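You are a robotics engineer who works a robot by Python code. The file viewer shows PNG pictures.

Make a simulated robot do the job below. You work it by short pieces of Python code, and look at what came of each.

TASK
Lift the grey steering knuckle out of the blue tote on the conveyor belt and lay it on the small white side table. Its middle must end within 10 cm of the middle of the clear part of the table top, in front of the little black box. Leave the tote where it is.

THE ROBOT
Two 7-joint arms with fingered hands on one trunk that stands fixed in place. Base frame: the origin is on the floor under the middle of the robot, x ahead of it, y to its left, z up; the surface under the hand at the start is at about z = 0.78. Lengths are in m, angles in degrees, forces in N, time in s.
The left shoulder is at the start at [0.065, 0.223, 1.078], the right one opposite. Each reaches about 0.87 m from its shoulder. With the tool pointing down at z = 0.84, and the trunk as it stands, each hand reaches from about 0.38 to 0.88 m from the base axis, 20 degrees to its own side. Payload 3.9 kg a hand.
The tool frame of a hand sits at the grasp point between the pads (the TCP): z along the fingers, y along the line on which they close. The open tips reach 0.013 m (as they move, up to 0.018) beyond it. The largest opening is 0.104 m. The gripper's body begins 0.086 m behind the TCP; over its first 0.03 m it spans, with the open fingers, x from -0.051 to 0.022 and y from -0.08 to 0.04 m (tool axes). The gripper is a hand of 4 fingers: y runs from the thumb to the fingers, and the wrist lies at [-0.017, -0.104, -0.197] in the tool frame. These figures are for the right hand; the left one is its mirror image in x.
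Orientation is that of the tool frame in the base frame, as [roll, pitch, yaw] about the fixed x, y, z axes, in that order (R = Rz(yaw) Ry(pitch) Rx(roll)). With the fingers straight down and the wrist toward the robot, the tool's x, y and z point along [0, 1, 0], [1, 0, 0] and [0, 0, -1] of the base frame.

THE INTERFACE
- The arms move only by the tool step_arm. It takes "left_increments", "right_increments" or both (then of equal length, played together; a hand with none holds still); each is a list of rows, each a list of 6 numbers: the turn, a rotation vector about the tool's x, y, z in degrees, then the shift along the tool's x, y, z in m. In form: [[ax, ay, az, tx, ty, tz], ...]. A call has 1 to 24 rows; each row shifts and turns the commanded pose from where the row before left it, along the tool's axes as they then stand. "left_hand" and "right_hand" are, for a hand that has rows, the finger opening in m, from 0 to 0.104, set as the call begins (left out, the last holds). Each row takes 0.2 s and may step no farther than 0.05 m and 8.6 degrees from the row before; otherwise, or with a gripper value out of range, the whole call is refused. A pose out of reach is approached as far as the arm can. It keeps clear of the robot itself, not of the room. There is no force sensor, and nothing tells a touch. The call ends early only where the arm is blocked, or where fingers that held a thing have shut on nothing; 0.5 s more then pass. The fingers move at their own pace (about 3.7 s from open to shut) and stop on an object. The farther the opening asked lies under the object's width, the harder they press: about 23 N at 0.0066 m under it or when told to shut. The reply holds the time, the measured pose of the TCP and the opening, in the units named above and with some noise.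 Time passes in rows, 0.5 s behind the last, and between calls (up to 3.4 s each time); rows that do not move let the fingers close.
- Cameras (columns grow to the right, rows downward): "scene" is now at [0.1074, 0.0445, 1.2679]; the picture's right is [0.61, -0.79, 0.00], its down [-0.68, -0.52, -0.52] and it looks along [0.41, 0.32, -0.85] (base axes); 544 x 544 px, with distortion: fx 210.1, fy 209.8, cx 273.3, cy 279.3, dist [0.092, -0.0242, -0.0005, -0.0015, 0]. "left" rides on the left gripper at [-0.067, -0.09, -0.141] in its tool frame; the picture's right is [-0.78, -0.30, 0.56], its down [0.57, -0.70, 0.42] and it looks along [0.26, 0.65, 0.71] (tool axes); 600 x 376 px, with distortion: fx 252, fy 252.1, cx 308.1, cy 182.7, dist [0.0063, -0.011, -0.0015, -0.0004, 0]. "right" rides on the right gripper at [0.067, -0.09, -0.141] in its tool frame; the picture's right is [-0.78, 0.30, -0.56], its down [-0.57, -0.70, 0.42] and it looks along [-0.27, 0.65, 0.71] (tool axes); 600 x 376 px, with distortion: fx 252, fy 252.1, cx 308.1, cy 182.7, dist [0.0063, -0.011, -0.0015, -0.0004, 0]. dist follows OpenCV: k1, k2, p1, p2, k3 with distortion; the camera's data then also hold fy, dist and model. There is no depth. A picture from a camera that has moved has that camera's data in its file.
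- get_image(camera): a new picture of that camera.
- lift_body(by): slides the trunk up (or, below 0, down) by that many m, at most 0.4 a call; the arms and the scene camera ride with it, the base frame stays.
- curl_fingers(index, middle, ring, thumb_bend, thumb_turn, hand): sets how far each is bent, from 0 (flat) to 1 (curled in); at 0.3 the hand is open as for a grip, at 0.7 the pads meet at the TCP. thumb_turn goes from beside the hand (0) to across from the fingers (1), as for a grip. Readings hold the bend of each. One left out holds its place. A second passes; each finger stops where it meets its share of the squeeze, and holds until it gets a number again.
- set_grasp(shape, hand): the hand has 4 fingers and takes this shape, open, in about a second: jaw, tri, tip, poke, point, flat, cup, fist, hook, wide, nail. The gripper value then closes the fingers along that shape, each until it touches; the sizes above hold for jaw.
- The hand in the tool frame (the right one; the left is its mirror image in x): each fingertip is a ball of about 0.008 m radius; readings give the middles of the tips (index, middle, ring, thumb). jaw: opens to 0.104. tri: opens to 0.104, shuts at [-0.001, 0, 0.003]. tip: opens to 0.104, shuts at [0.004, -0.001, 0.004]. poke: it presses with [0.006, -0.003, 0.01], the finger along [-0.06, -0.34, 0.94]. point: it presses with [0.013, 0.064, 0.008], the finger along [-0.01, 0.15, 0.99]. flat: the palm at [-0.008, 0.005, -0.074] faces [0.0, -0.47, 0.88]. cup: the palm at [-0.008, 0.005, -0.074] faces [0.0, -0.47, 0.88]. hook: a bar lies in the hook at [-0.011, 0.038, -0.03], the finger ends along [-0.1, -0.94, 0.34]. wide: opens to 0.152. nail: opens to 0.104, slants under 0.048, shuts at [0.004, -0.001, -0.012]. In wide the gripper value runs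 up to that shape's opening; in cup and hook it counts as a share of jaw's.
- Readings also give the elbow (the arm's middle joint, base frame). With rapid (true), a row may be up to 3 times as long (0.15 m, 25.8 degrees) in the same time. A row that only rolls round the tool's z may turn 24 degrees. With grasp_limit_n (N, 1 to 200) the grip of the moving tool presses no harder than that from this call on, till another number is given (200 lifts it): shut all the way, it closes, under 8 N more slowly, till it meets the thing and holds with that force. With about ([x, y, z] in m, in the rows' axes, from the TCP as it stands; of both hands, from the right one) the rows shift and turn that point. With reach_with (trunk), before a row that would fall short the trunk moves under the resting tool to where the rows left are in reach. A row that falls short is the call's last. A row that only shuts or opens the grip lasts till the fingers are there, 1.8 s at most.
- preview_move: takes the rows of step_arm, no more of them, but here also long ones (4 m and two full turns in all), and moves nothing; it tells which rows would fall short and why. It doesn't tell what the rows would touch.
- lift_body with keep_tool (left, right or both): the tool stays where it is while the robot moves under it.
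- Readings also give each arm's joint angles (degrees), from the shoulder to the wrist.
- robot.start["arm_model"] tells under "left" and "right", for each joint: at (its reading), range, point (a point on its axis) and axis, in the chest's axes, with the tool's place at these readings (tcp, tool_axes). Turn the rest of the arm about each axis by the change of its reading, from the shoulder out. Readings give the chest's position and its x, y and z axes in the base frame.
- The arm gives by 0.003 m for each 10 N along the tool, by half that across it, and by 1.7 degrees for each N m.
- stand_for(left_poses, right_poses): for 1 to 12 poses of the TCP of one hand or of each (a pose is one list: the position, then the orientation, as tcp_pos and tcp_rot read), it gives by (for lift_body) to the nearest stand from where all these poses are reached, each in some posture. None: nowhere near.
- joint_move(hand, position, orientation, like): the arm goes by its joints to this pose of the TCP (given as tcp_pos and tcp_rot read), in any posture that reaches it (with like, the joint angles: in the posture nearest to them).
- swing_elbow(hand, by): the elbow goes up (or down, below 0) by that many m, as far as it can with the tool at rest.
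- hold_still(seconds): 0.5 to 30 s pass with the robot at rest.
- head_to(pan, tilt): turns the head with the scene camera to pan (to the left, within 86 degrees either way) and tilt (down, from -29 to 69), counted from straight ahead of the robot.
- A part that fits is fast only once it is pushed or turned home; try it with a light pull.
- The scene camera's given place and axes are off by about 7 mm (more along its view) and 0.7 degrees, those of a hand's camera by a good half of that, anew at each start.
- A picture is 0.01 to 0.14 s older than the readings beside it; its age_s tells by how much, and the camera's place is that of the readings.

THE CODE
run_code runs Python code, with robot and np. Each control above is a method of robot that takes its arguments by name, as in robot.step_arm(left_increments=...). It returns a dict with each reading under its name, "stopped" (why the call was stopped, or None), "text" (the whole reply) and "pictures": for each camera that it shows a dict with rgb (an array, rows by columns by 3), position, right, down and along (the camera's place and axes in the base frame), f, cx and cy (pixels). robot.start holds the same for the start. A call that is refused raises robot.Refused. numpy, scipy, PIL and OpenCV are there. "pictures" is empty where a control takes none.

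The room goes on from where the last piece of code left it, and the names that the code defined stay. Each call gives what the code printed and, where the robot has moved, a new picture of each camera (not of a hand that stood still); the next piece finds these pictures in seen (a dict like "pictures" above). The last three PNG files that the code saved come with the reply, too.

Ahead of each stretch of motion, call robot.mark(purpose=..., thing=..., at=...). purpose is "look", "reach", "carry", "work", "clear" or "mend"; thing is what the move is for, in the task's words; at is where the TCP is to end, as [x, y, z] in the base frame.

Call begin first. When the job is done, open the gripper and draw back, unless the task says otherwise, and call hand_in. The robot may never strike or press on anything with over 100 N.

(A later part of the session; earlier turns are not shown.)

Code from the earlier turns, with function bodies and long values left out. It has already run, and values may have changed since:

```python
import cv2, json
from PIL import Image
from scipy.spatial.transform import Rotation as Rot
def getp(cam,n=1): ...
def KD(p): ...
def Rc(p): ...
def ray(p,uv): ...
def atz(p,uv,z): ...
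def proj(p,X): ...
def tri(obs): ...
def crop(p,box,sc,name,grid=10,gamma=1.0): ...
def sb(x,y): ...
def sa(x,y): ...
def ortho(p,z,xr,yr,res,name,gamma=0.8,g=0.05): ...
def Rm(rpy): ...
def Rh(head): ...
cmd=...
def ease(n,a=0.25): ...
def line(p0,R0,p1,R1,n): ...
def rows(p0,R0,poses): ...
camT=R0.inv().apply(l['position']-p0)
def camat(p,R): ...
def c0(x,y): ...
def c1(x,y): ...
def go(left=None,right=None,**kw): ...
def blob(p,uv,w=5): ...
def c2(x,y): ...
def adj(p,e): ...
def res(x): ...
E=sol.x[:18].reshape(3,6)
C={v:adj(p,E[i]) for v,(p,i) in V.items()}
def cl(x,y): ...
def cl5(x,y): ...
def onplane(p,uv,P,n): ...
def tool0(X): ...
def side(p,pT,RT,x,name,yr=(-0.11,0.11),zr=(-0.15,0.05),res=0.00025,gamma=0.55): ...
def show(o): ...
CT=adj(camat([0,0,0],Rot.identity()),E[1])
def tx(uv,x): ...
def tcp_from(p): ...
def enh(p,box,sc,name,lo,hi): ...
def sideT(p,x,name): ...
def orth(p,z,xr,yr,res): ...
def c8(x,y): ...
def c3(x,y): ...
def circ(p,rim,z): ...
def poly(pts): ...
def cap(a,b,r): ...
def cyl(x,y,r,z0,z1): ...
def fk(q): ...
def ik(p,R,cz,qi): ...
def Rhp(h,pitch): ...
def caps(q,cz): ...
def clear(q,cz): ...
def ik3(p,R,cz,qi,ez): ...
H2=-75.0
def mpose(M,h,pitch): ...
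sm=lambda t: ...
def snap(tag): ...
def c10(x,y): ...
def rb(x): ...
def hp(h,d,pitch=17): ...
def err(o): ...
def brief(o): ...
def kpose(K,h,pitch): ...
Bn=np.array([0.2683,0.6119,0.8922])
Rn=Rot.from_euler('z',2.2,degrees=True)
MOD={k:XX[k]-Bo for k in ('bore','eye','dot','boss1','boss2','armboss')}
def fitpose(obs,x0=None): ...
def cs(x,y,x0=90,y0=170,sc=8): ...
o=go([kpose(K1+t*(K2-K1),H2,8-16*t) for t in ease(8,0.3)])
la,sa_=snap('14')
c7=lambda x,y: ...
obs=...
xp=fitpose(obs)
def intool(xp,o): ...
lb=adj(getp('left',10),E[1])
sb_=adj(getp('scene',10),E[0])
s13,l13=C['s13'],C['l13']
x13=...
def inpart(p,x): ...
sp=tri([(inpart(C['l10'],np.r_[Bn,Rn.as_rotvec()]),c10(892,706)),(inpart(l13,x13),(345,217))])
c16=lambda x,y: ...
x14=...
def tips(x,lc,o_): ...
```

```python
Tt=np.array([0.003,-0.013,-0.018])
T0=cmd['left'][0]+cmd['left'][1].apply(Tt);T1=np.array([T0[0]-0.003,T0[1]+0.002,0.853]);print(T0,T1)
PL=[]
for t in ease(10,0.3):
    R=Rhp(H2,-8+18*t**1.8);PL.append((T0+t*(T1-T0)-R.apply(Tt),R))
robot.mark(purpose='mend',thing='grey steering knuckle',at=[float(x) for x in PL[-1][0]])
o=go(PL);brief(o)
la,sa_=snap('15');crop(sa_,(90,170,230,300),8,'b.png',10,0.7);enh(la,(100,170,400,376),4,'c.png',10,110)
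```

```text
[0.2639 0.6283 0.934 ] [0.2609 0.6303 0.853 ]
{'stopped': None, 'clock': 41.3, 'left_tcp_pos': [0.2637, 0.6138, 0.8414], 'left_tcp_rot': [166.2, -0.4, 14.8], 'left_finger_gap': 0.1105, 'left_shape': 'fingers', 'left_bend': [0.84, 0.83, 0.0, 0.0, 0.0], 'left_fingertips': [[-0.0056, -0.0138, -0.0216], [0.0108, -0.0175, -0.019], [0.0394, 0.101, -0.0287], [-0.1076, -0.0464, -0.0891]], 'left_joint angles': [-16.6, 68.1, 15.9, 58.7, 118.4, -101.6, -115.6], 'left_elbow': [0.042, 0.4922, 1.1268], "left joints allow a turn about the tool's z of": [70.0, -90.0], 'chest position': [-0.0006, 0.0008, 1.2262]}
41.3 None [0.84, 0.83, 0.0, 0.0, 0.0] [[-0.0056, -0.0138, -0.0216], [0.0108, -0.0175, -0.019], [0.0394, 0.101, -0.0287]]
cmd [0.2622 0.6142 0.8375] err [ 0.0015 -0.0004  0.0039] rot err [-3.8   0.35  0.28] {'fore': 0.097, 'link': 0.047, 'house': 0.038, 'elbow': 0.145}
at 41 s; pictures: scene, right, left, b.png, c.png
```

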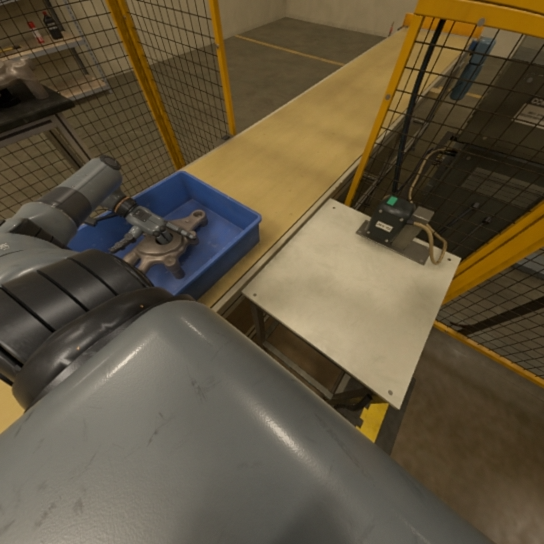

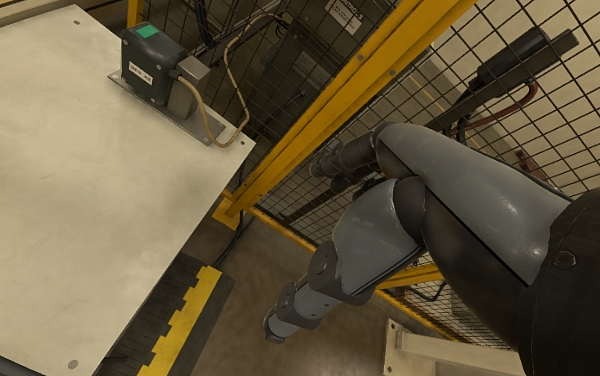

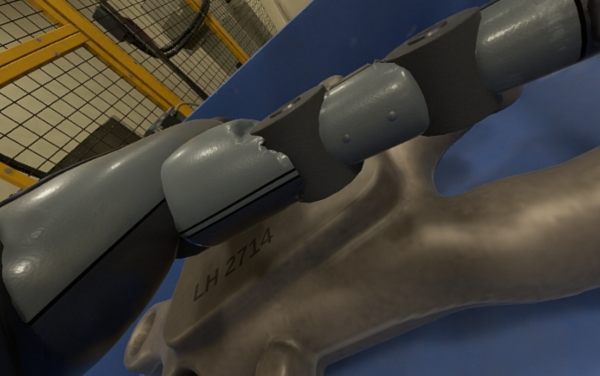

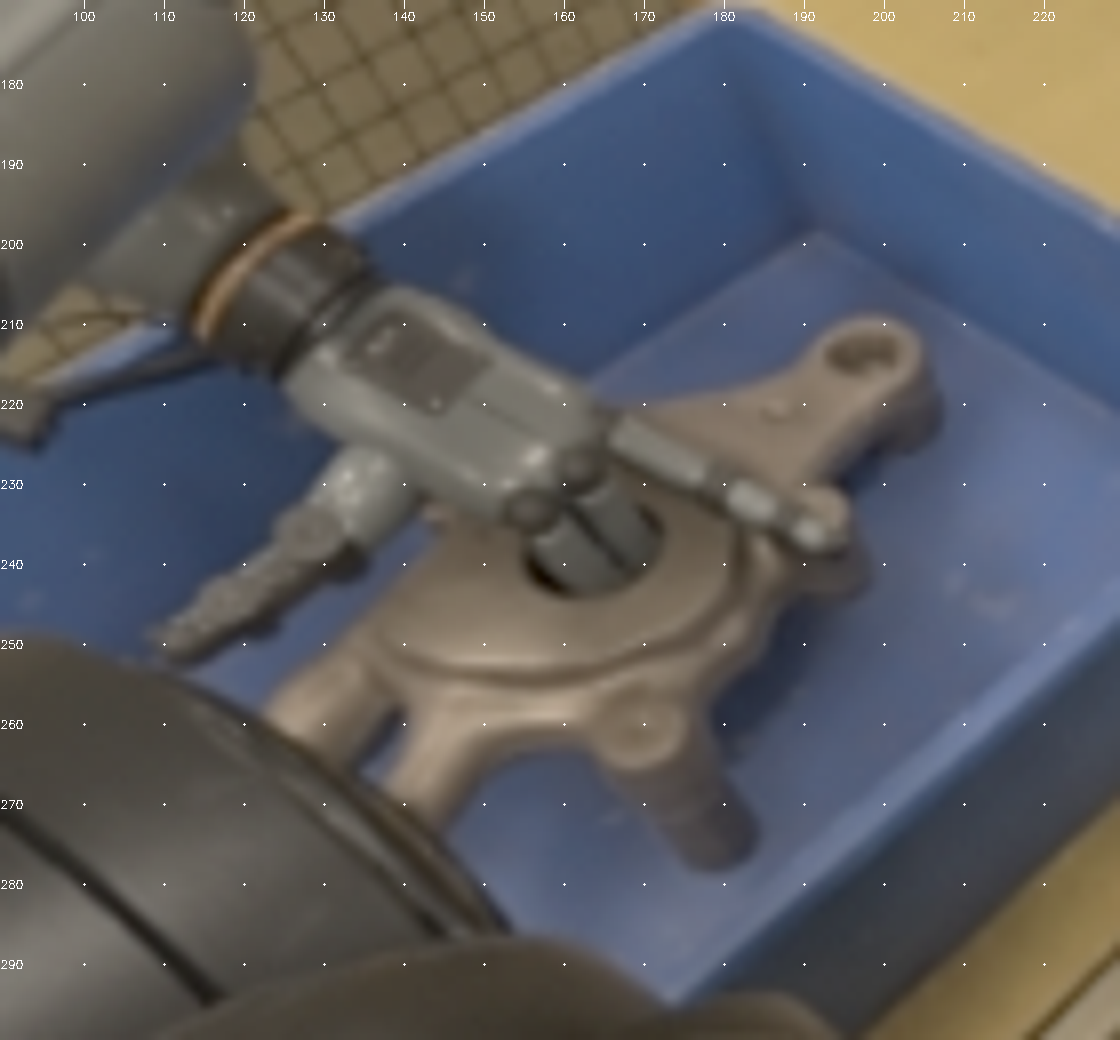

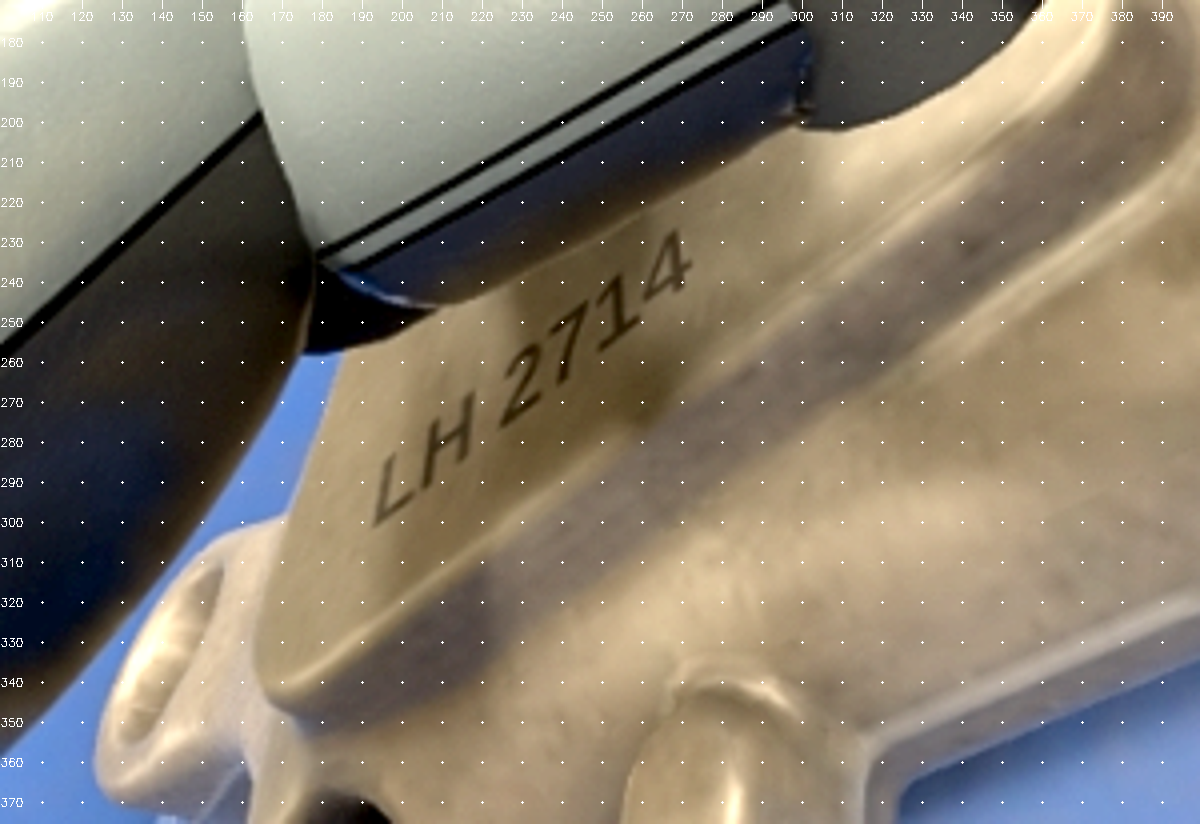

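```python
x15=fitpose([(sa_,'bore',cs(594,548),1),(sa_,'eye',cs(865,350),1),(sa_,'dot',cs(776,409),1),(sa_,'boss2',cs(640,729),1),(sa_,'foot',cs(715,840),.5),(la,'L2',(193.5,301),.6),(la,'L1',(195,283.5),.4),(la,'four',(268.5,227.5),.6),(la,'eye',(142,333),.4),(la,'speck',(340.5,230),.5)])
tips(x15,la,o['left_fingertips'])
Rw=Rot.from_matrix(Rc(la)@Rc(CT).T);pw=la['position']-Rw.apply(CT['position']);print('cam-tcp minus reading',pw-o['left_tcp_pos'])
qn=np.array(o['left_joint angles'])
for h in (-80,-88,-95,-105):
  for pitch in (16,19,22):
    f_=np.array([np.cos(np.radians(h)),np.sin(np.radians(h)),0])
    p,R=mpose(x15[:3]-0.011*f_+[0,0,0.016],h,pitch);q,e=ik(p,R,1.228,qn)
    Rp=Rot.from_rotvec(x15[3:]);ring=np.array([[.033,.026,-.075],[.039,.101,-.0287]]);rp=Rp.inv().apply(p+R.apply(ring)-x15[:3]);
    t=(-0.042-rp[0,1])/(rp[1,1]-rp[0,1])
    print(h,pitch,q.round(),round(e,1),clear(q,1.228),'ring at edge',rp[0]+t*(rp[1]-rp[0]),'tip',rp[1],'cam',p+R.apply(camT))
```

```text
bore [0.2683 0.6068 0.8911] rpy [ 2.4  0.9 -1. ] res 1.0
{'boss2': array([0.222, 0.528, 0.808]), 'eye': array([0.433, 0.653, 0.81 ]), 'lug': array([0.294, 0.761, 0.817]), 'arm': array([0.092, 0.658, 0.815])}
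[[-0.0118  0.0202 -0.0324]
 [ 0.0033  0.0275 -0.0358]
 [ 0.0609 -0.0715  0.0071]
 [-0.1242  0.0402  0.0221]
 [-0.0056 -0.0144 -0.0104]
 [ 0.0146 -0.0122 -0.0112]]
bore in tool [ 0.0005  0.017  -0.0463]
cam-tcp minus reading [ 0.003  -0.0017  0.0007]
-80 16 [   1.   66.    8.   39.  109. -111. -126.] 0.0 {'fore': 0.065, 'link': 0.022, 'house': 0.01, 'elbow': 0.15} ring at edge [ 0.0454 -0.042  -0.002 ] tip [ 0.0511 -0.0633 -0.0072] cam [0.1751 0.7362 0.9358]
-80 19 [   8.   68.   -6.   30.  117. -112. -131.] 0.0 {'fore': 0.053, 'link': 0.014, 'house': 0.002, 'elbow': 0.166} ring at edge [ 0.0453 -0.042   0.0014] tip [ 0.0513 -0.0644 -0.0027] cam [0.1749 0.7375 0.9288]
-80 22 [  15.   70.  -27.   23.  133. -112. -136.] 3.5 {'fore': 0.046, 'link': 0.008, 'house': -0.001, 'elbow': 0.18} ring at edge [ 0.0452 -0.042   0.0047] tip [ 0.0514 -0.0652  0.0017] cam [0.1747 0.7384 0.9218]
-88 16 [  14.   70.  -19.   28.  119. -112. -138.] 0.1 {'fore': 0.058, 'link': 0.022, 'house': 0.01, 'elbow': 0.181} ring at edge [ 0.0383 -0.042  -0.0005] tip [ 0.0419 -0.0698 -0.007 ] cam [0.194  0.7479 0.9358]
-88 19 [  20.   71.  -38.   23.  133. -112. -142.] 4.2 {'fore': 0.051, 'link': 0.018, 'house': 0.008, 'elbow': 0.185} ring at edge [ 0.0383 -0.042   0.0026] tip [ 0.0419 -0.0709 -0.0026] cam [0.194  0.7492 0.9288]
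-88 22 [  20.   72.  -42.   24.  139. -112. -142.] 9.1 {'fore': 0.048, 'link': 0.014, 'house': 0.007, 'elbow': 0.187} ring at edge [ 0.0382 -0.042   0.0056] tip [ 0.0419 -0.0717  0.0018] cam [0.194  0.7501 0.9218]
-95 16 [  24.   71.  -45.   23.  131. -112. -147.] 2.7 {'fore': 0.056, 'link': 0.025, 'house': 0.015, 'elbow': 0.186} ring at edge [ 0.0329 -0.042   0.0006] tip [ 0.0331 -0.0743 -0.007 ] cam [0.2118 0.7559 0.9358]
-95 19 [  25.   72.  -51.   24.  137. -112. -148.] 7.7 {'fore': 0.054, 'link': 0.022, 'house': 0.014, 'elbow': 0.188} ring at edge [ 0.0328 -0.042   0.0035] tip [ 0.0329 -0.0754 -0.0026] cam [0.2119 0.7572 0.9288]
-95 22 [  25.   73.  -55.   25.  142. -112. -148.] 12.8 {'fore': 0.051, 'link': 0.018, 'house': 0.013, 'elbow': 0.191} ring at edge [ 0.0327 -0.042   0.0063] tip [ 0.0328 -0.0763  0.0019] cam [0.212  0.7581 0.9218]
-105 16 [  31.   71.  -61.   23.  134. -112. -155.] 5.5 {'fore': 0.06, 'link': 0.029, 'house': 0.023, 'elbow': 0.189} ring at edge [ 0.026 -0.042  0.002] tip [ 0.0198 -0.0789 -0.007 ] cam [0.2385 0.7634 0.9358]
-105 19 [  32.   72.  -67.   24.  140. -112. -155.] 10.7 {'fore': 0.057, 'link': 0.027, 'house': 0.022, 'elbow': 0.192} ring at edge [ 0.0259 -0.042   0.0045] tip [ 0.0194 -0.08   -0.0026] cam [0.2389 0.7647 0.9288]
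-105 22 [  33.   72.  -72.   26.  145. -112. -156.] 16.0 {'fore': 0.056, 'link': 0.024, 'house': 0.021, 'elbow': 0.194} ring at edge [ 0.0258 -0.042   0.007 ] tip [ 0.0191 -0.0808  0.0018] cam [0.2391 0.7656 0.9218]
at 41 s; pictures: none, as the robot has not moved
```

```python
Pt=np.array([0.001,0.0285,-0.032])   # between the two middle finger joints, tool frame
def R3(h,pitch,roll): return Rh(h)*Rot.from_euler('y',roll,degrees=True)*Rot.from_euler('x',-pitch,degrees=True)
def ppose(P,h,pitch,roll):
    R=R3(h,pitch,roll);return (np.array(P)-R.apply(Pt),R)
def fv(h): return np.array([np.cos(np.radians(h)),np.sin(np.radians(h)),0])
Bf=np.array([0.2660,0.6100,0.8895])  # bore when flat, in reading coordinates
Rp=Rot.from_euler('z',-1,degrees=True)
for h,pitch,roll in ((-82,16,10),(-85,16,10),(-85,16,14),(-88,15,14)):
    p,R=ppose(Bf-0.007*fv(h)-[0,0,0.022],h,pitch,roll);q,e=ik(p,R,1.228,qn)
    P_=Rp.inv().apply(p+R.apply([[.033,.026,-.075],[.039,.101,-.0287],[-.02,.02,-.068],[-.055,-.037,-.093],[-.1075,-.046,-.088]])-Bf)
    t=(-0.040-P_[0,1])/(P_[1,1]-P_[0,1])
    print(h,pitch,roll,q.round(),round(e,1),clear(q,1.228),'\n  ring edge',P_[0]+t*(P_[1]-P_[0]),'tip',P_[1],'palm',P_[2],'thumb',P_[3],P_[4],'cam',p+R.apply(camT))
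print('now PIP',np.array(o['left_tcp_pos'])+Rm(o['left_tcp_rot']).apply(Pt)-Bf,'cmd PIP',cmd['left'][0]+cmd['left'][1].apply(Pt)-Bf)
```

```text
-82 16 10 [  -1.   66.   11.   38.  111. -110. -136.] 0.0 {'fore': 0.069, 'link': 0.027, 'house': 0.008, 'elbow': 0.147} 
  ring edge [ 0.0391 -0.04    0.0059] tip [ 0.044  -0.0574  0.0012] palm [-0.0299  0.0207  0.0061] thumb [-0.075   0.076   0.0082] [-0.126   0.0753 -0.0081] cam [0.165  0.7488 0.9264]
-85 16 10 [   3.   66.    8.   34.  109. -112. -139.] 0.0 {'fore': 0.067, 'link': 0.028, 'house': 0.008, 'elbow': 0.156} 
  ring edge [ 0.0365 -0.04    0.0064] tip [ 0.041  -0.0596  0.0012] palm [-0.0288  0.0222  0.0061] thumb [-0.0709  0.0798  0.0082] [-0.1218  0.0818 -0.0081] cam [0.1724 0.7539 0.9264]
-85 16 14 [  -0.   66.   12.   37.  110. -111. -141.] 0.0 {'fore': 0.068, 'link': 0.027, 'house': 0.008, 'elbow': 0.148} 
  ring edge [ 0.0344 -0.04    0.0087] tip [ 0.0393 -0.0598  0.0035] palm [-0.0306  0.022   0.0042] thumb [-0.0729  0.0796  0.0038] [-0.1225  0.0817 -0.0159] cam [0.1685 0.7536 0.9207]
-88 15 14 [   1.   66.   10.   37.  109. -112. -143.] 0.0 {'fore': 0.07, 'link': 0.03, 'house': 0.01, 'elbow': 0.153} 
  ring edge [ 0.0321 -0.04    0.0084] tip [ 0.0364 -0.0621  0.0023] palm [-0.0295  0.023   0.0045] thumb [-0.0689  0.0826  0.0052] [-0.1184  0.0874 -0.0145] cam [0.1756 0.7572 0.9231]
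now PIP [ 0.0035 -0.0154 -0.0102] cmd PIP [ 0.003  -0.0173 -0.0155]
at 41 s; pictures: none, as the robot has not moved
```

```python
H3_=-82.0
pe,Re=ppose(Bf-0.005*fv(H3_)-[0,0,0.021],H3_,15.5,14)
PL=line(*cmd['left'],pe,Re,6)
pv=robot.preview_move(left_increments=rows(*cmd['left'],PL))['text'];print(pv)
if pv.startswith('every'):
    robot.mark(purpose='mend',thing='grey steering knuckle',at=[float(x) for x in pe])
    o=robot.curl_fingers(index=0.78,middle=0.77,thumb_turn=0.6,thumb_bend=0.0,hand='left');brief(o);print(o['left_fingertips'][3])
    o=go(PL);brief(o)
    la,sa_=snap('16');crop(sa_,(80,170,230,300),8,'b.png',10,0.7);enh(la,(100,100,500,376),3,'c.png',5,110)
```

```text
every row is in reach
left fingertips at the last pose, as now bent (base frame): [[0.258, 0.652, 0.845], [0.275, 0.657, 0.845], [0.308, 0.549, 0.891], [0.141, 0.685, 0.875]]
42.6 None [0.79, 0.77, 0.01, 0.03, 0.31] [[-0.0059, -0.0102, -0.0102], [0.0105, -0.0102, -0.0052], [0.0392, 0.0962, -0.0244]]
cmd [0.2622 0.6142 0.8375] err [0.0004 0.0032 0.0037] rot err [-1.    0.79  0.66] {'fore': 0.104, 'link': 0.055, 'house': 0.043, 'elbow': 0.149}
[-0.0895, -0.0658, -0.0482]
{'stopped': None, 'clock': 44.2, 'left_tcp_pos': [0.2703, 0.6327, 0.8395], 'left_tcp_rot': [166.6, -11.7, 7.9], 'left_finger_gap': 0.0852, 'left_shape': 'fingers', 'left_bend': [0.78, 0.77, 0.0, 0.02, 0.41], 'left_fingertips': [[-0.0056, -0.0063, -0.0119], [0.0109, -0.0088, -0.0063], [0.039, 0.0973, -0.0249], [-0.0774, -0.0712, -0.0368]], 'left_joint angles': [-9.0, 66.9, 15.4, 48.1, 113.8, -105.8, -132.7], 'left_elbow': [0.0698, 0.4926, 1.1175], "left joints allow a turn about the tool's z of": [50.0, -110.0], 'chest position': [-0.0026, -0.0045, 1.2272]}
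44.2 None [0.78, 0.77, 0.0, 0.02, 0.41] [[-0.0056, -0.0063, -0.0119], [0.0109, -0.0088, -0.0063], [0.039, 0.0973, -0.0249]]
cmd [0.2709 0.6348 0.8309] err [-0.0006 -0.0021  0.0086] rot err [ 2.08 -2.25 -0.48] {'fore': 0.085, 'link': 0.04, 'house': 0.021, 'elbow': 0.144}
at 44 s; pictures: scene, right, left, b.png, c.png
```

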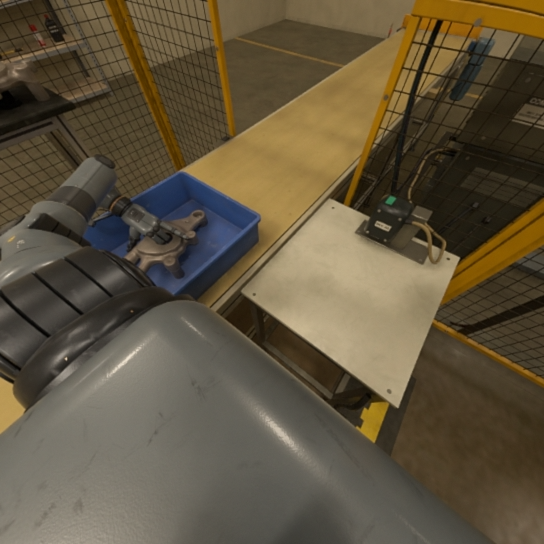

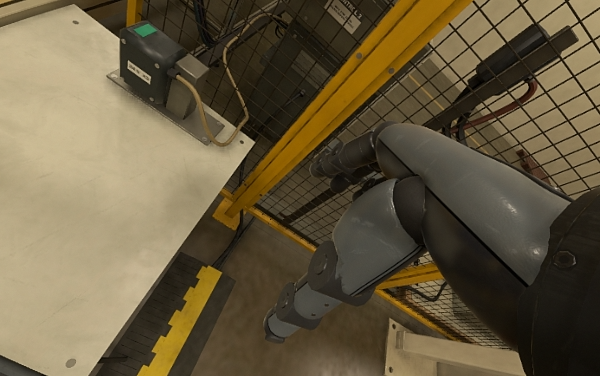

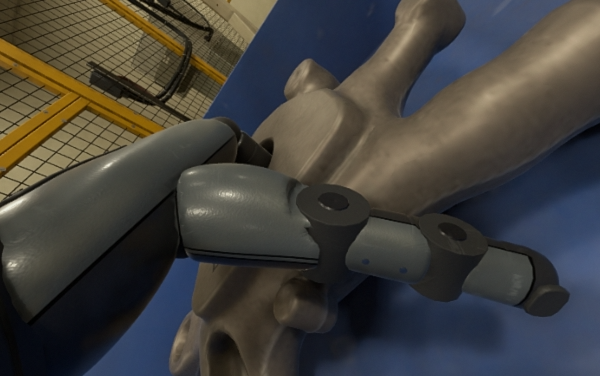

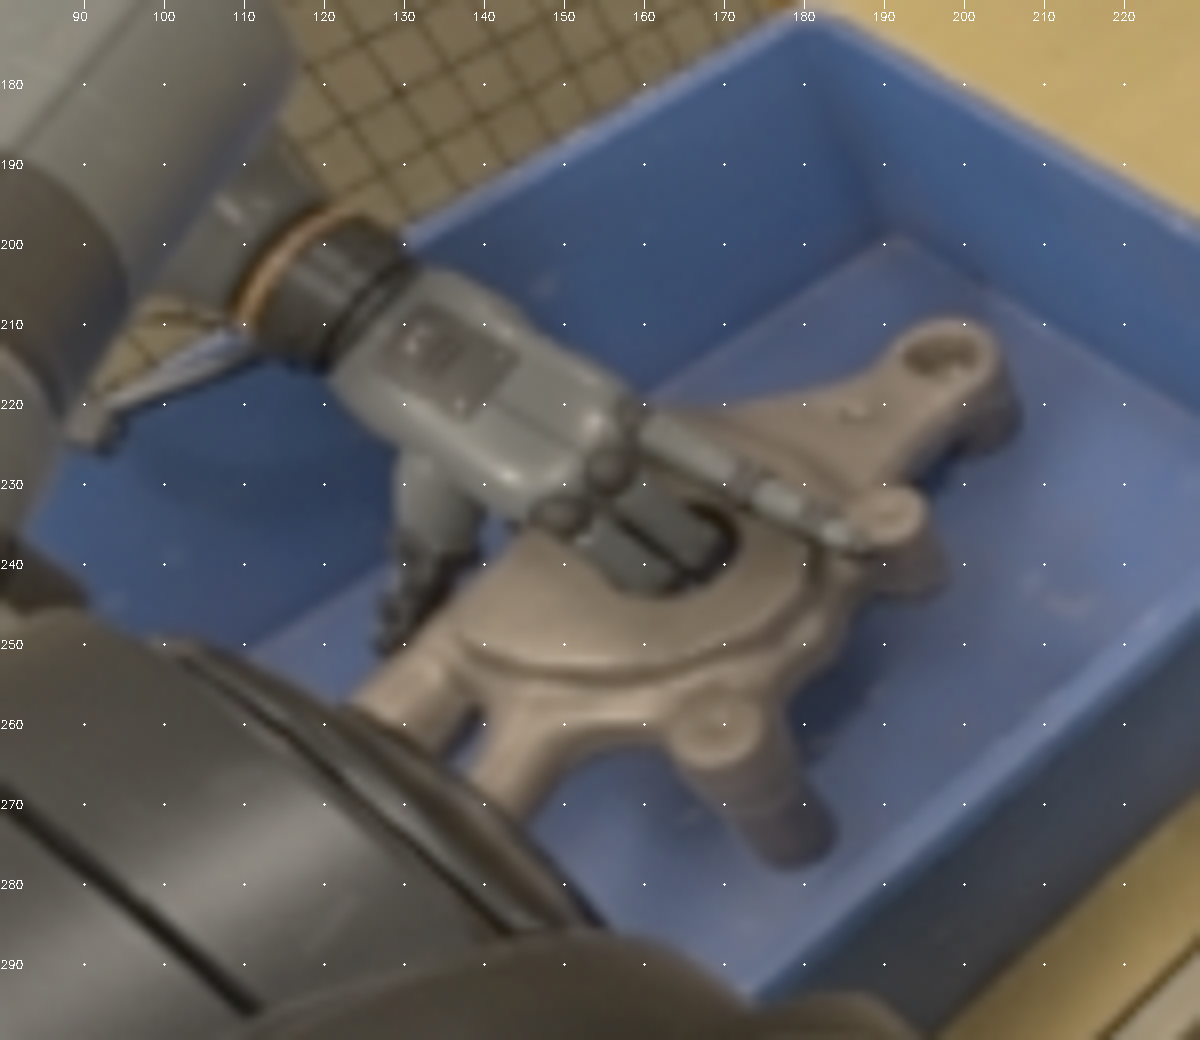

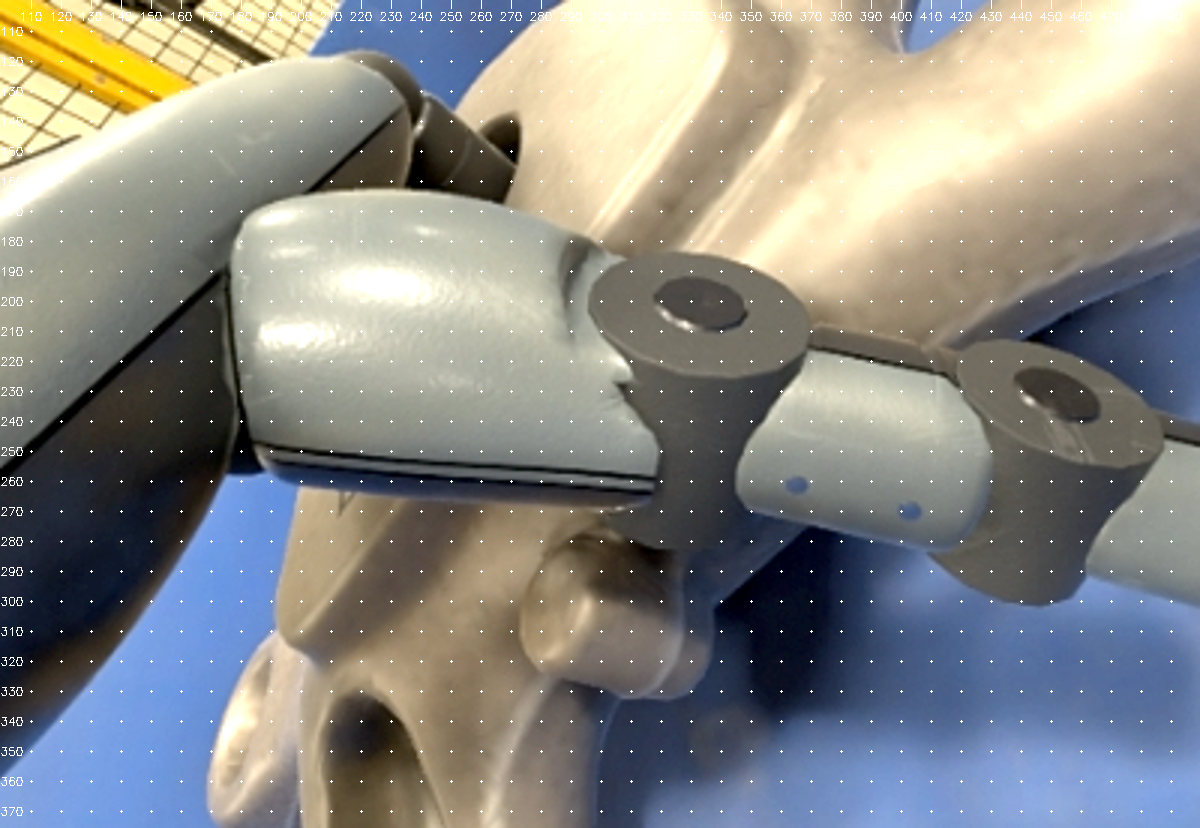

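```python
c_=lambda x,y:cs(x,y,80,170,8)
print(atz(sa_,c_(898,238),0.8089),atz(sa_,c_(812,2),0.919))
x16=fitpose([(sa_,'eye',c_(940,355),1),(sa_,'dot',c_(852,412),1),(sa_,'boss2',c_(717,729),1),(sa_,'boss1',c_(885,513),1),(sa_,'foot',c_(793,838),.5),(la,'L2',(213.5,269),.6),(la,'eye',(182,342),.4),(la,'armboss',(401,12),.1),(la,'boss2',(298,78),.2)],x15)
tips(x16,la,o['left_fingertips']+[[-.009,.03,-.032],[.011,.033,-.03]])
im=cv2.resize((255*(la['rgb']/255)**.6).astype(np.uint8),None,fx=2,fy=2)
Rp=Rot.from_rotvec(x16[3:]);cir=np.array([[.027*np.cos(a),.027*np.sin(a),0] for a in np.linspace(0,6.28,40)])
cv2.polylines(im,[(proj(la,x16[:3]+Rp.apply(cir))*2).astype(np.int32)],True,(255,0,0),1)
for k,v in MOD.items(): cv2.drawMarker(im,tuple(int(a) for a in proj(la,x16[:3]+Rp.apply(v))[0]*2),(0,255,0),0,8,1)
Image.fromarray(im).save('a.png');print(la['position'])
```

```text
[0.5027 0.7768 0.8089] [0.5193 0.7984 0.919 ]
bore [0.2685 0.6062 0.8894] rpy [ 2.   0.8 -0. ] res 2.1
{'boss2': array([0.224, 0.526, 0.807]), 'eye': array([0.433, 0.655, 0.808]), 'lug': array([0.292, 0.761, 0.814]), 'arm': array([0.092, 0.654, 0.813])}
[[-0.0036  0.0325 -0.0429]
 [ 0.0134  0.036  -0.0453]
 [ 0.0452 -0.0576  0.0059]
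 [-0.0846  0.0905 -0.0516]
 [-0.0087  0.0019 -0.0152]
 [ 0.0114  0.0014 -0.012 ]
 [-0.0092  0.006  -0.0153]
 [ 0.0108  0.0055 -0.0121]]
bore in tool [ 0.0023  0.0365 -0.0437]
[0.1716 0.7307 0.935 ]
at 44 s; pictures: a.png
```

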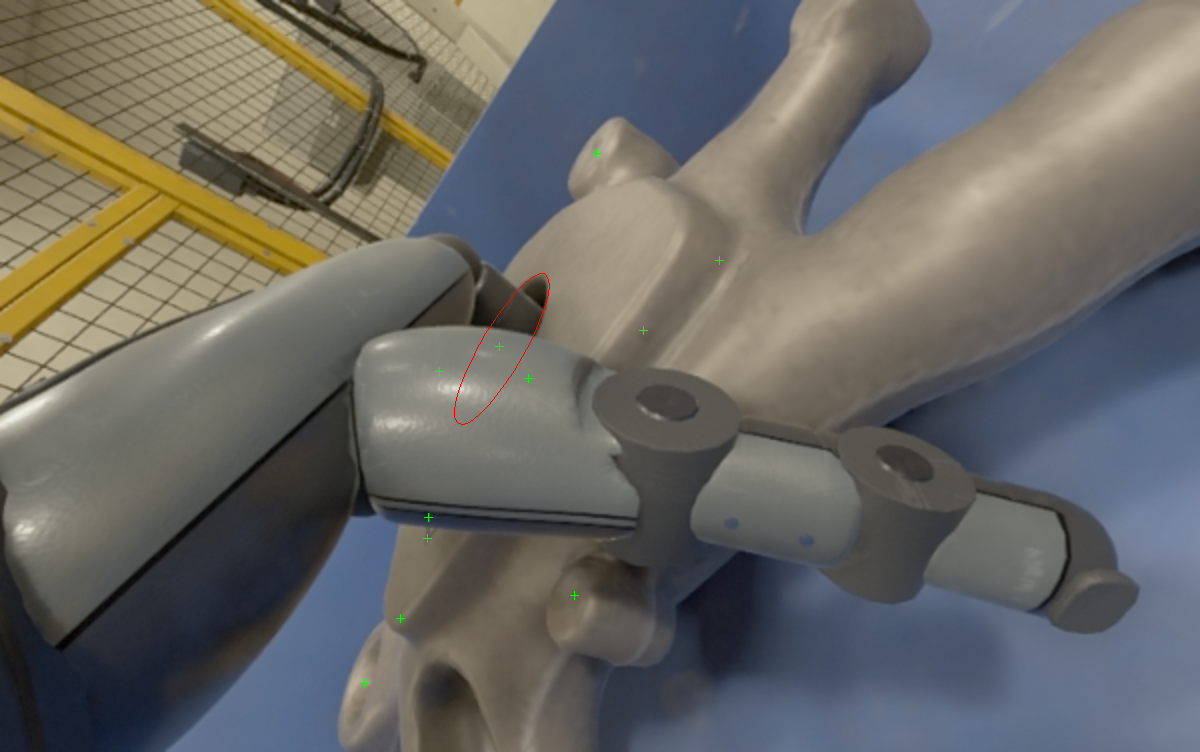

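```python
pa,Ra=np.array(o['left_tcp_pos']),Rm(o['left_tcp_rot'])
o=go(line(*cmd['left'],pa+[0,0.001,-0.001],Ra,2));brief(o)
o=robot.curl_fingers(index=0.83,middle=0.82,thumb_turn=0.42,thumb_bend=0.06,hand='left');brief(o);print(o['left_fingertips'][3],o['chest position'])
```

```text
{'stopped': None, 'clock': 45.0, 'left_tcp_pos': [0.2706, 0.6333, 0.8396], 'left_tcp_rot': [167.2, -10.5, 7.7], 'left_finger_gap': 0.0826, 'left_shape': 'fingers', 'left_bend': [0.78, 0.77, 0.0, 0.05, 0.43], 'left_fingertips': [[-0.0054, -0.0065, -0.0099], [0.0114, -0.0092, -0.0067], [0.0391, 0.0958, -0.0221], [-0.0775, -0.0696, -0.0344]], 'left_joint angles': [-11.0, 67.2, 15.9, 51.2, 114.3, -104.9, -130.7], 'left_elbow': [0.0613, 0.4934, 1.1202], "left joints allow a turn about the tool's z of": [50.0, -100.0], 'chest position': [0.0009, -0.0005, 1.2262]}
45.0 None [0.78, 0.77, 0.0, 0.05, 0.43] [[-0.0054, -0.0065, -0.0099], [0.0114, -0.0092, -0.0067], [0.0391, 0.0958, -0.0221]]
cmd [0.2703 0.6337 0.8385] err [ 0.0003 -0.0004  0.0011] rot err [ 0.56 -1.21 -0.08] {'fore': 0.09, 'link': 0.044, 'house': 0.026, 'elbow': 0.144}
46.2 None [0.79, 0.76, 0.0, 0.01, 0.35] [[-0.0065, -0.0088, -0.012], [0.0108, -0.0022, -0.0069], [0.039, 0.0979, -0.0232]]
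cmd [0.2703 0.6337 0.8385] err [ 0.0017 -0.001  -0.0011] rot err [ 0.08 -0.51 -0.02] {'fore': 0.088, 'link': 0.042, 'house': 0.025, 'elbow': 0.143}
[-0.085, -0.068, -0.0448] [0.0002, -0.0001, 1.2261]
at 46 s; pictures: scene, right, left
```

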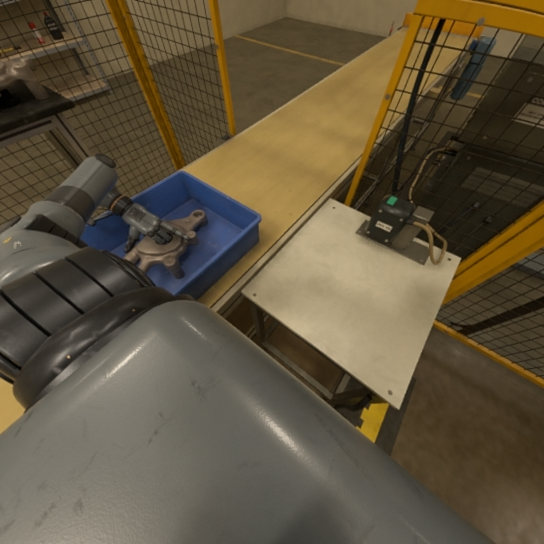

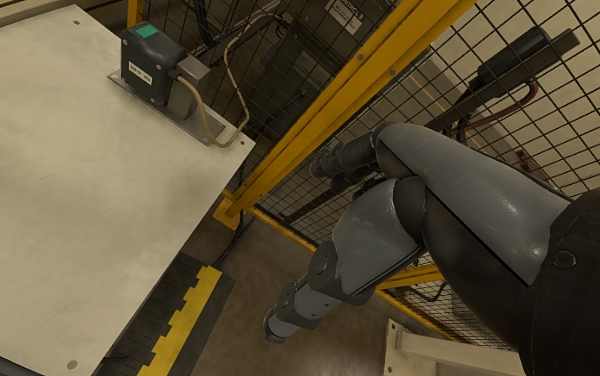

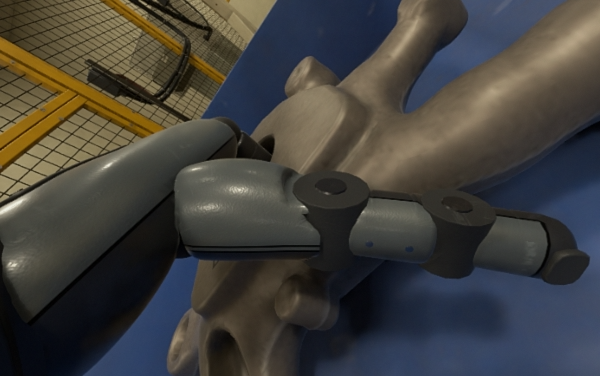

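```python
o=robot.curl_fingers(index=0.84,middle=0.84,thumb_turn=0.52,thumb_bend=0.12,hand='left');brief(o);print(o['left_fingertips'][3],o['chest position'])
la,sa_=snap('17');enh(la,(100,100,500,376),3,'c.png',5,110)
```

```text
47.1 None [0.79, 0.76, 0.0, 0.17, 0.39] [[-0.0058, -0.0072, -0.0122], [0.0107, -0.0032, -0.0102], [0.0395, 0.0975, -0.0248]]
cmd [0.2703 0.6337 0.8385] err [0.0004 0.0006 0.0003] rot err [ 0.34 -1.24  0.01] {'fore': 0.089, 'link': 0.043, 'house': 0.025, 'elbow': 0.145}
[-0.0822, -0.0644, -0.0364] [0.0001, 0.0002, 1.2261]
at 47 s; pictures: scene, left, c.png
```

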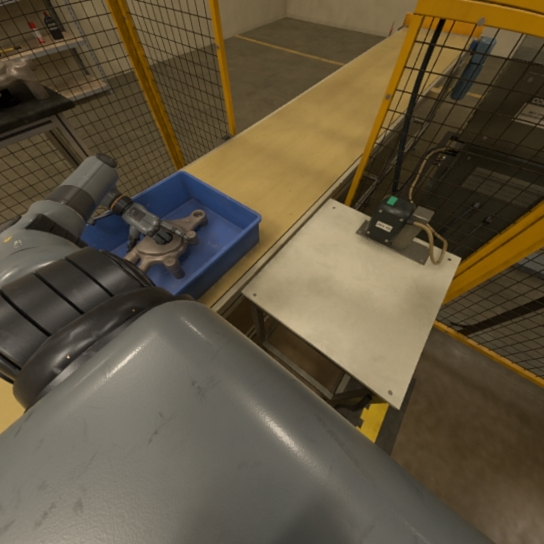

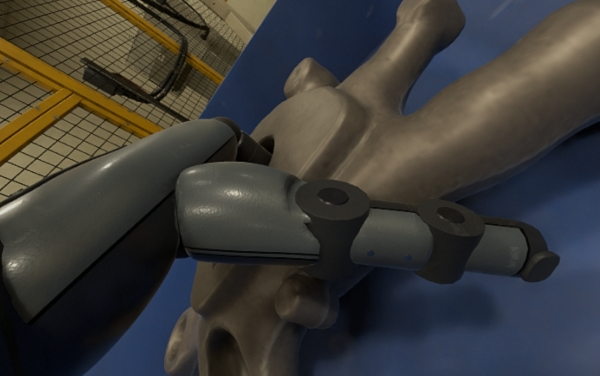

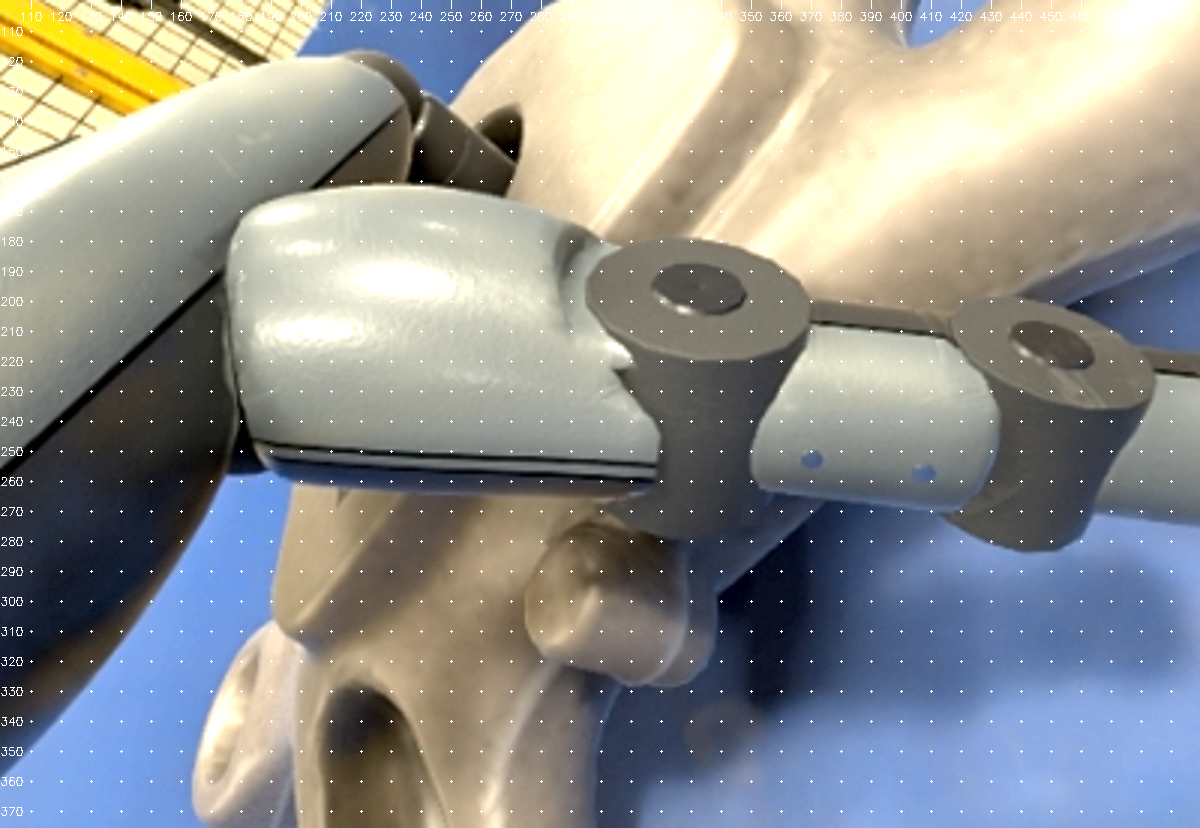

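```python
Kt=np.array([0.002,0.006,-0.029])
Rg=cmd['left'][1];Kg=cmd['left'][0]+Rg.apply(Kt);f3=fv(H3_);ax3=np.cross([0,0,1],f3)  # tilting about ax3 lowers the forward side
def gpose(K,tilt,yaw=0):
    R=Rot.from_euler('z',yaw,degrees=True)*Rot.from_rotvec(ax3*np.radians(tilt))*Rg;return (np.array(K)-R.apply(Kt),R)
print(Kg,gpose(Kg,20)[1].apply([0,1,0]))
up=np.array([0,0,1.])
PL=[gpose(Kg+z*up+u_*f3,t) for z,u_,t in [(.004,0,0),(.011,.001,1),(.019,.003,3.5),(.028,.005,7.5),(.037,.008,12),(.044,.010,16),(.048,.012,18)]]
robot.mark(purpose='carry',thing='grey steering knuckle',at=[0.27,0.60,1.08])
o=go(PL);brief(o);print(o['left_fingertips'][3],o['chest position'])
la,sa_=snap('18');crop(sa_,(80,160,230,300),7,'b.png',10,0.7);enh(la,(100,100,500,376),3,'c.png',5,110)
```

```text
[0.2662 0.634  0.8679] [ 0.0898 -0.9888 -0.1194]
{'stopped': None, 'clock': 49.0, 'left_tcp_pos': [0.2695, 0.6326, 0.8806], 'left_tcp_rot': [-175.7, -10.4, 4.5], 'left_finger_gap': 0.079, 'left_shape': 'fingers', 'left_bend': [0.76, 0.75, 0.0, 0.14, 0.47], 'left_fingertips': [[-0.0066, -0.0032, -0.007], [0.0113, -0.0023, -0.0057], [0.0395, 0.0975, -0.0248], [-0.0743, -0.0661, -0.028]], 'left_joint angles': [-39.2, 72.9, 30.0, 83.3, 114.8, -86.1, -119.1], 'left_elbow': [-0.0189, 0.4993, 1.1782], "left joints allow a turn about the tool's z of": [80.0, -90.0], 'chest position': [0.0017, 0.0043, 1.2288]}
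49.0 None [0.76, 0.75, 0.0, 0.14, 0.47] [[-0.0066, -0.0032, -0.007], [0.0113, -0.0023, -0.0057], [0.0395, 0.0975, -0.0248]]
cmd [0.2707 0.6309 0.8877] err [-0.0012  0.0017 -0.0071] rot err [-0.61 -0.71 -0.2 ] {'fore': 0.186, 'link': 0.137, 'house': 0.111, 'elbow': 0.197}
[-0.0743, -0.0661, -0.028] [0.0017, 0.0043, 1.2288]
at 49 s; pictures: scene, right, left, b.png, c.png
```

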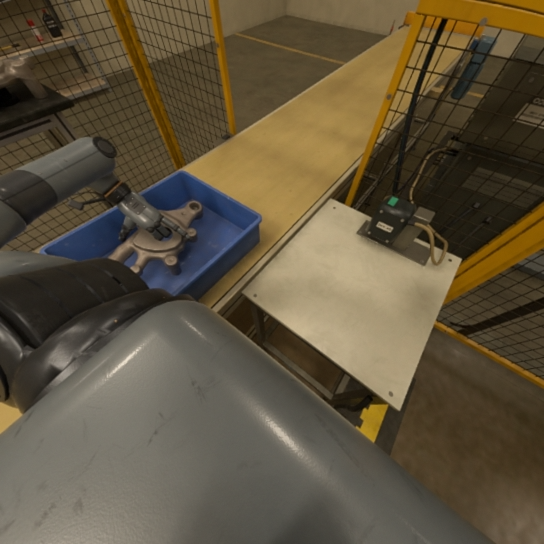

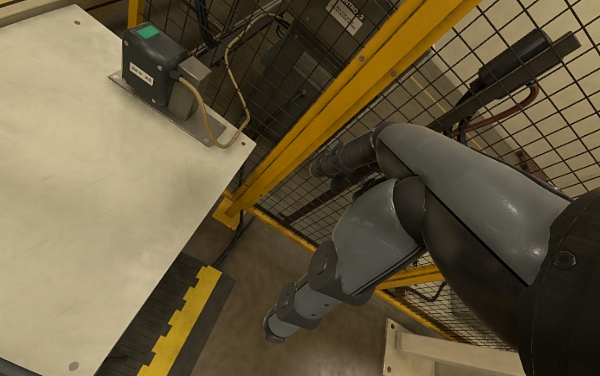

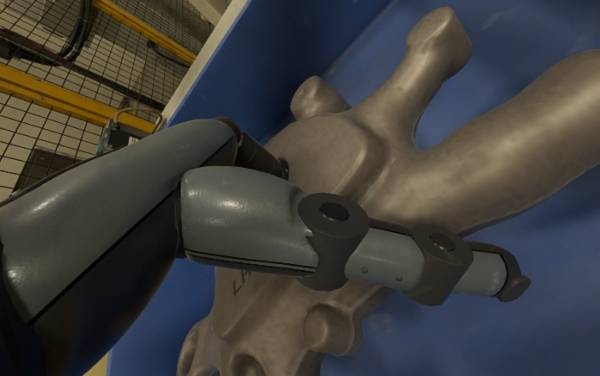

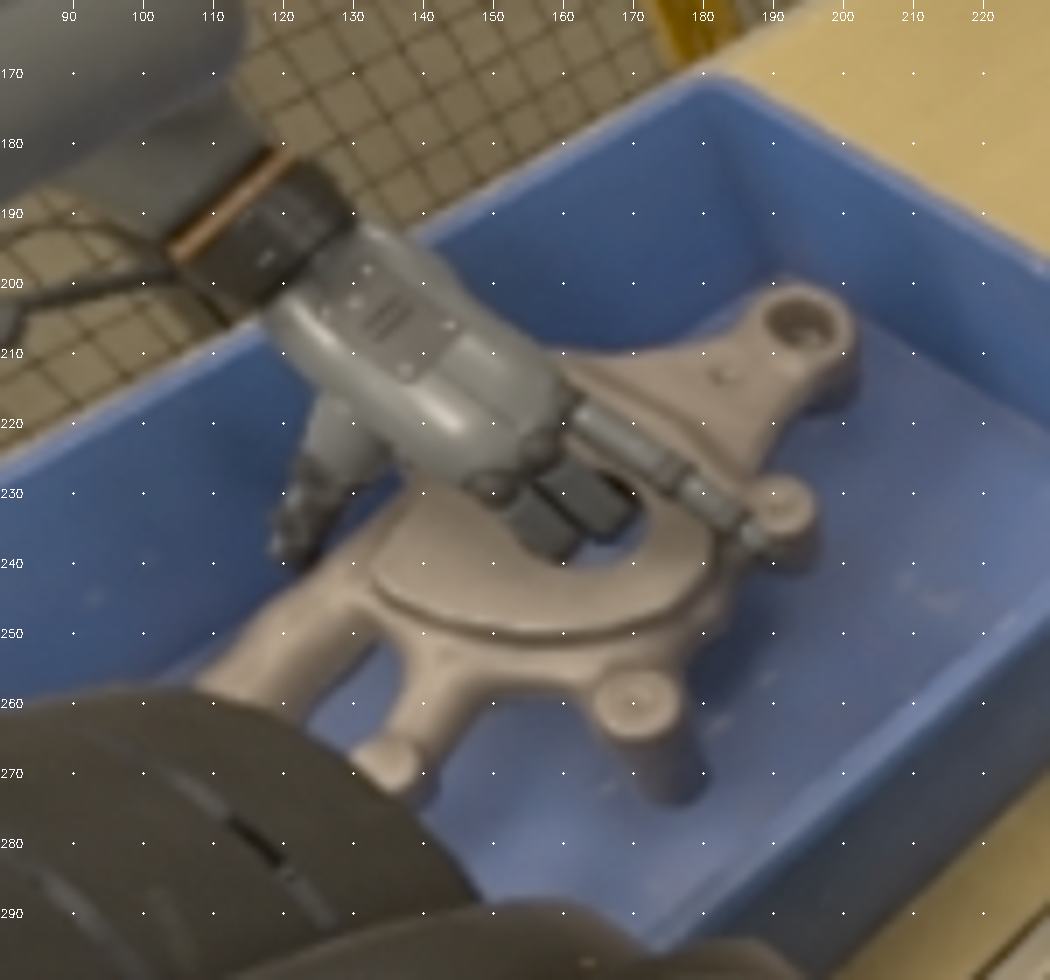

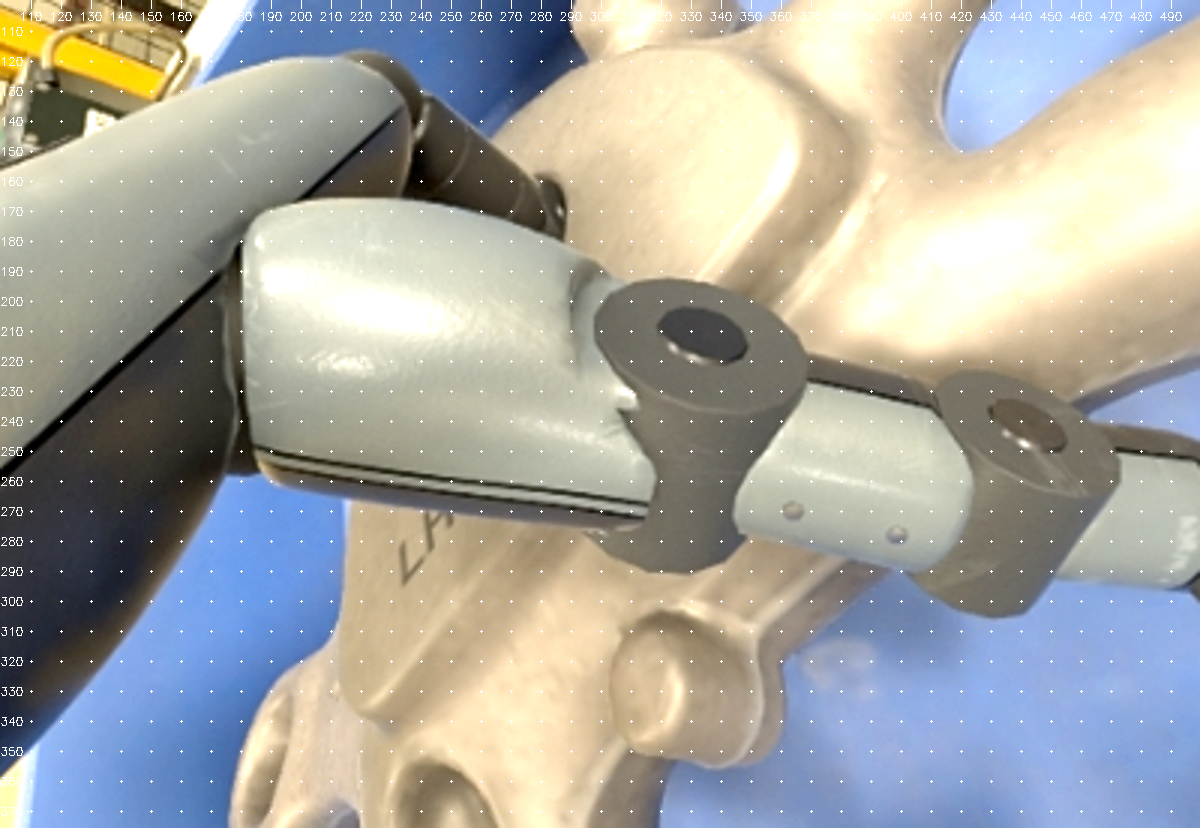

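```python
x18=fitpose([(sa_,'bore',c7(575,520),.5),(sa_,'eye',c7(800,319),1),(sa_,'dot',c7(724,374),1),(sa_,'boss2',c7(638,701),1),(sa_,'boss1',c7(780,505),1),(sa_,'foot',c7(672,768),.5),(sa_,'armboss',c7(380,762),.5),(la,'L2',(234,295),.6),(la,'L1',(233,280),.4),(la,'eye',(190,358),.3),(la,'armboss',(420,28),.1),(la,'boss2',(301,96),.2)],x15)
tips(x18,la,o['left_fingertips'])
Rp=Rot.from_rotvec(x18[3:]);print('g',Rp.inv().apply([0,0,-1]))
```

```text
bore [0.2734 0.604  0.9114] rpy [17.2  2.7  1.1] res 1.0
{'boss2': array([0.226, 0.547, 0.812]), 'eye': array([0.434, 0.675, 0.84 ]), 'lug': array([0.293, 0.773, 0.878]), 'arm': array([0.094, 0.667, 0.856])}
[[-0.0065  0.0218 -0.0332]
 [ 0.0112  0.0228 -0.0307]
 [ 0.0418 -0.0667  0.0159]
 [-0.0817  0.079  -0.0411]
 [-0.0125 -0.0015 -0.0023]
 [ 0.0076 -0.0024  0.0005]]
bore in tool [ 0.0038  0.026  -0.0327]
g [ 0.047  -0.2946 -0.9545]
at 49 s; pictures: none, as the robot has not moved
```

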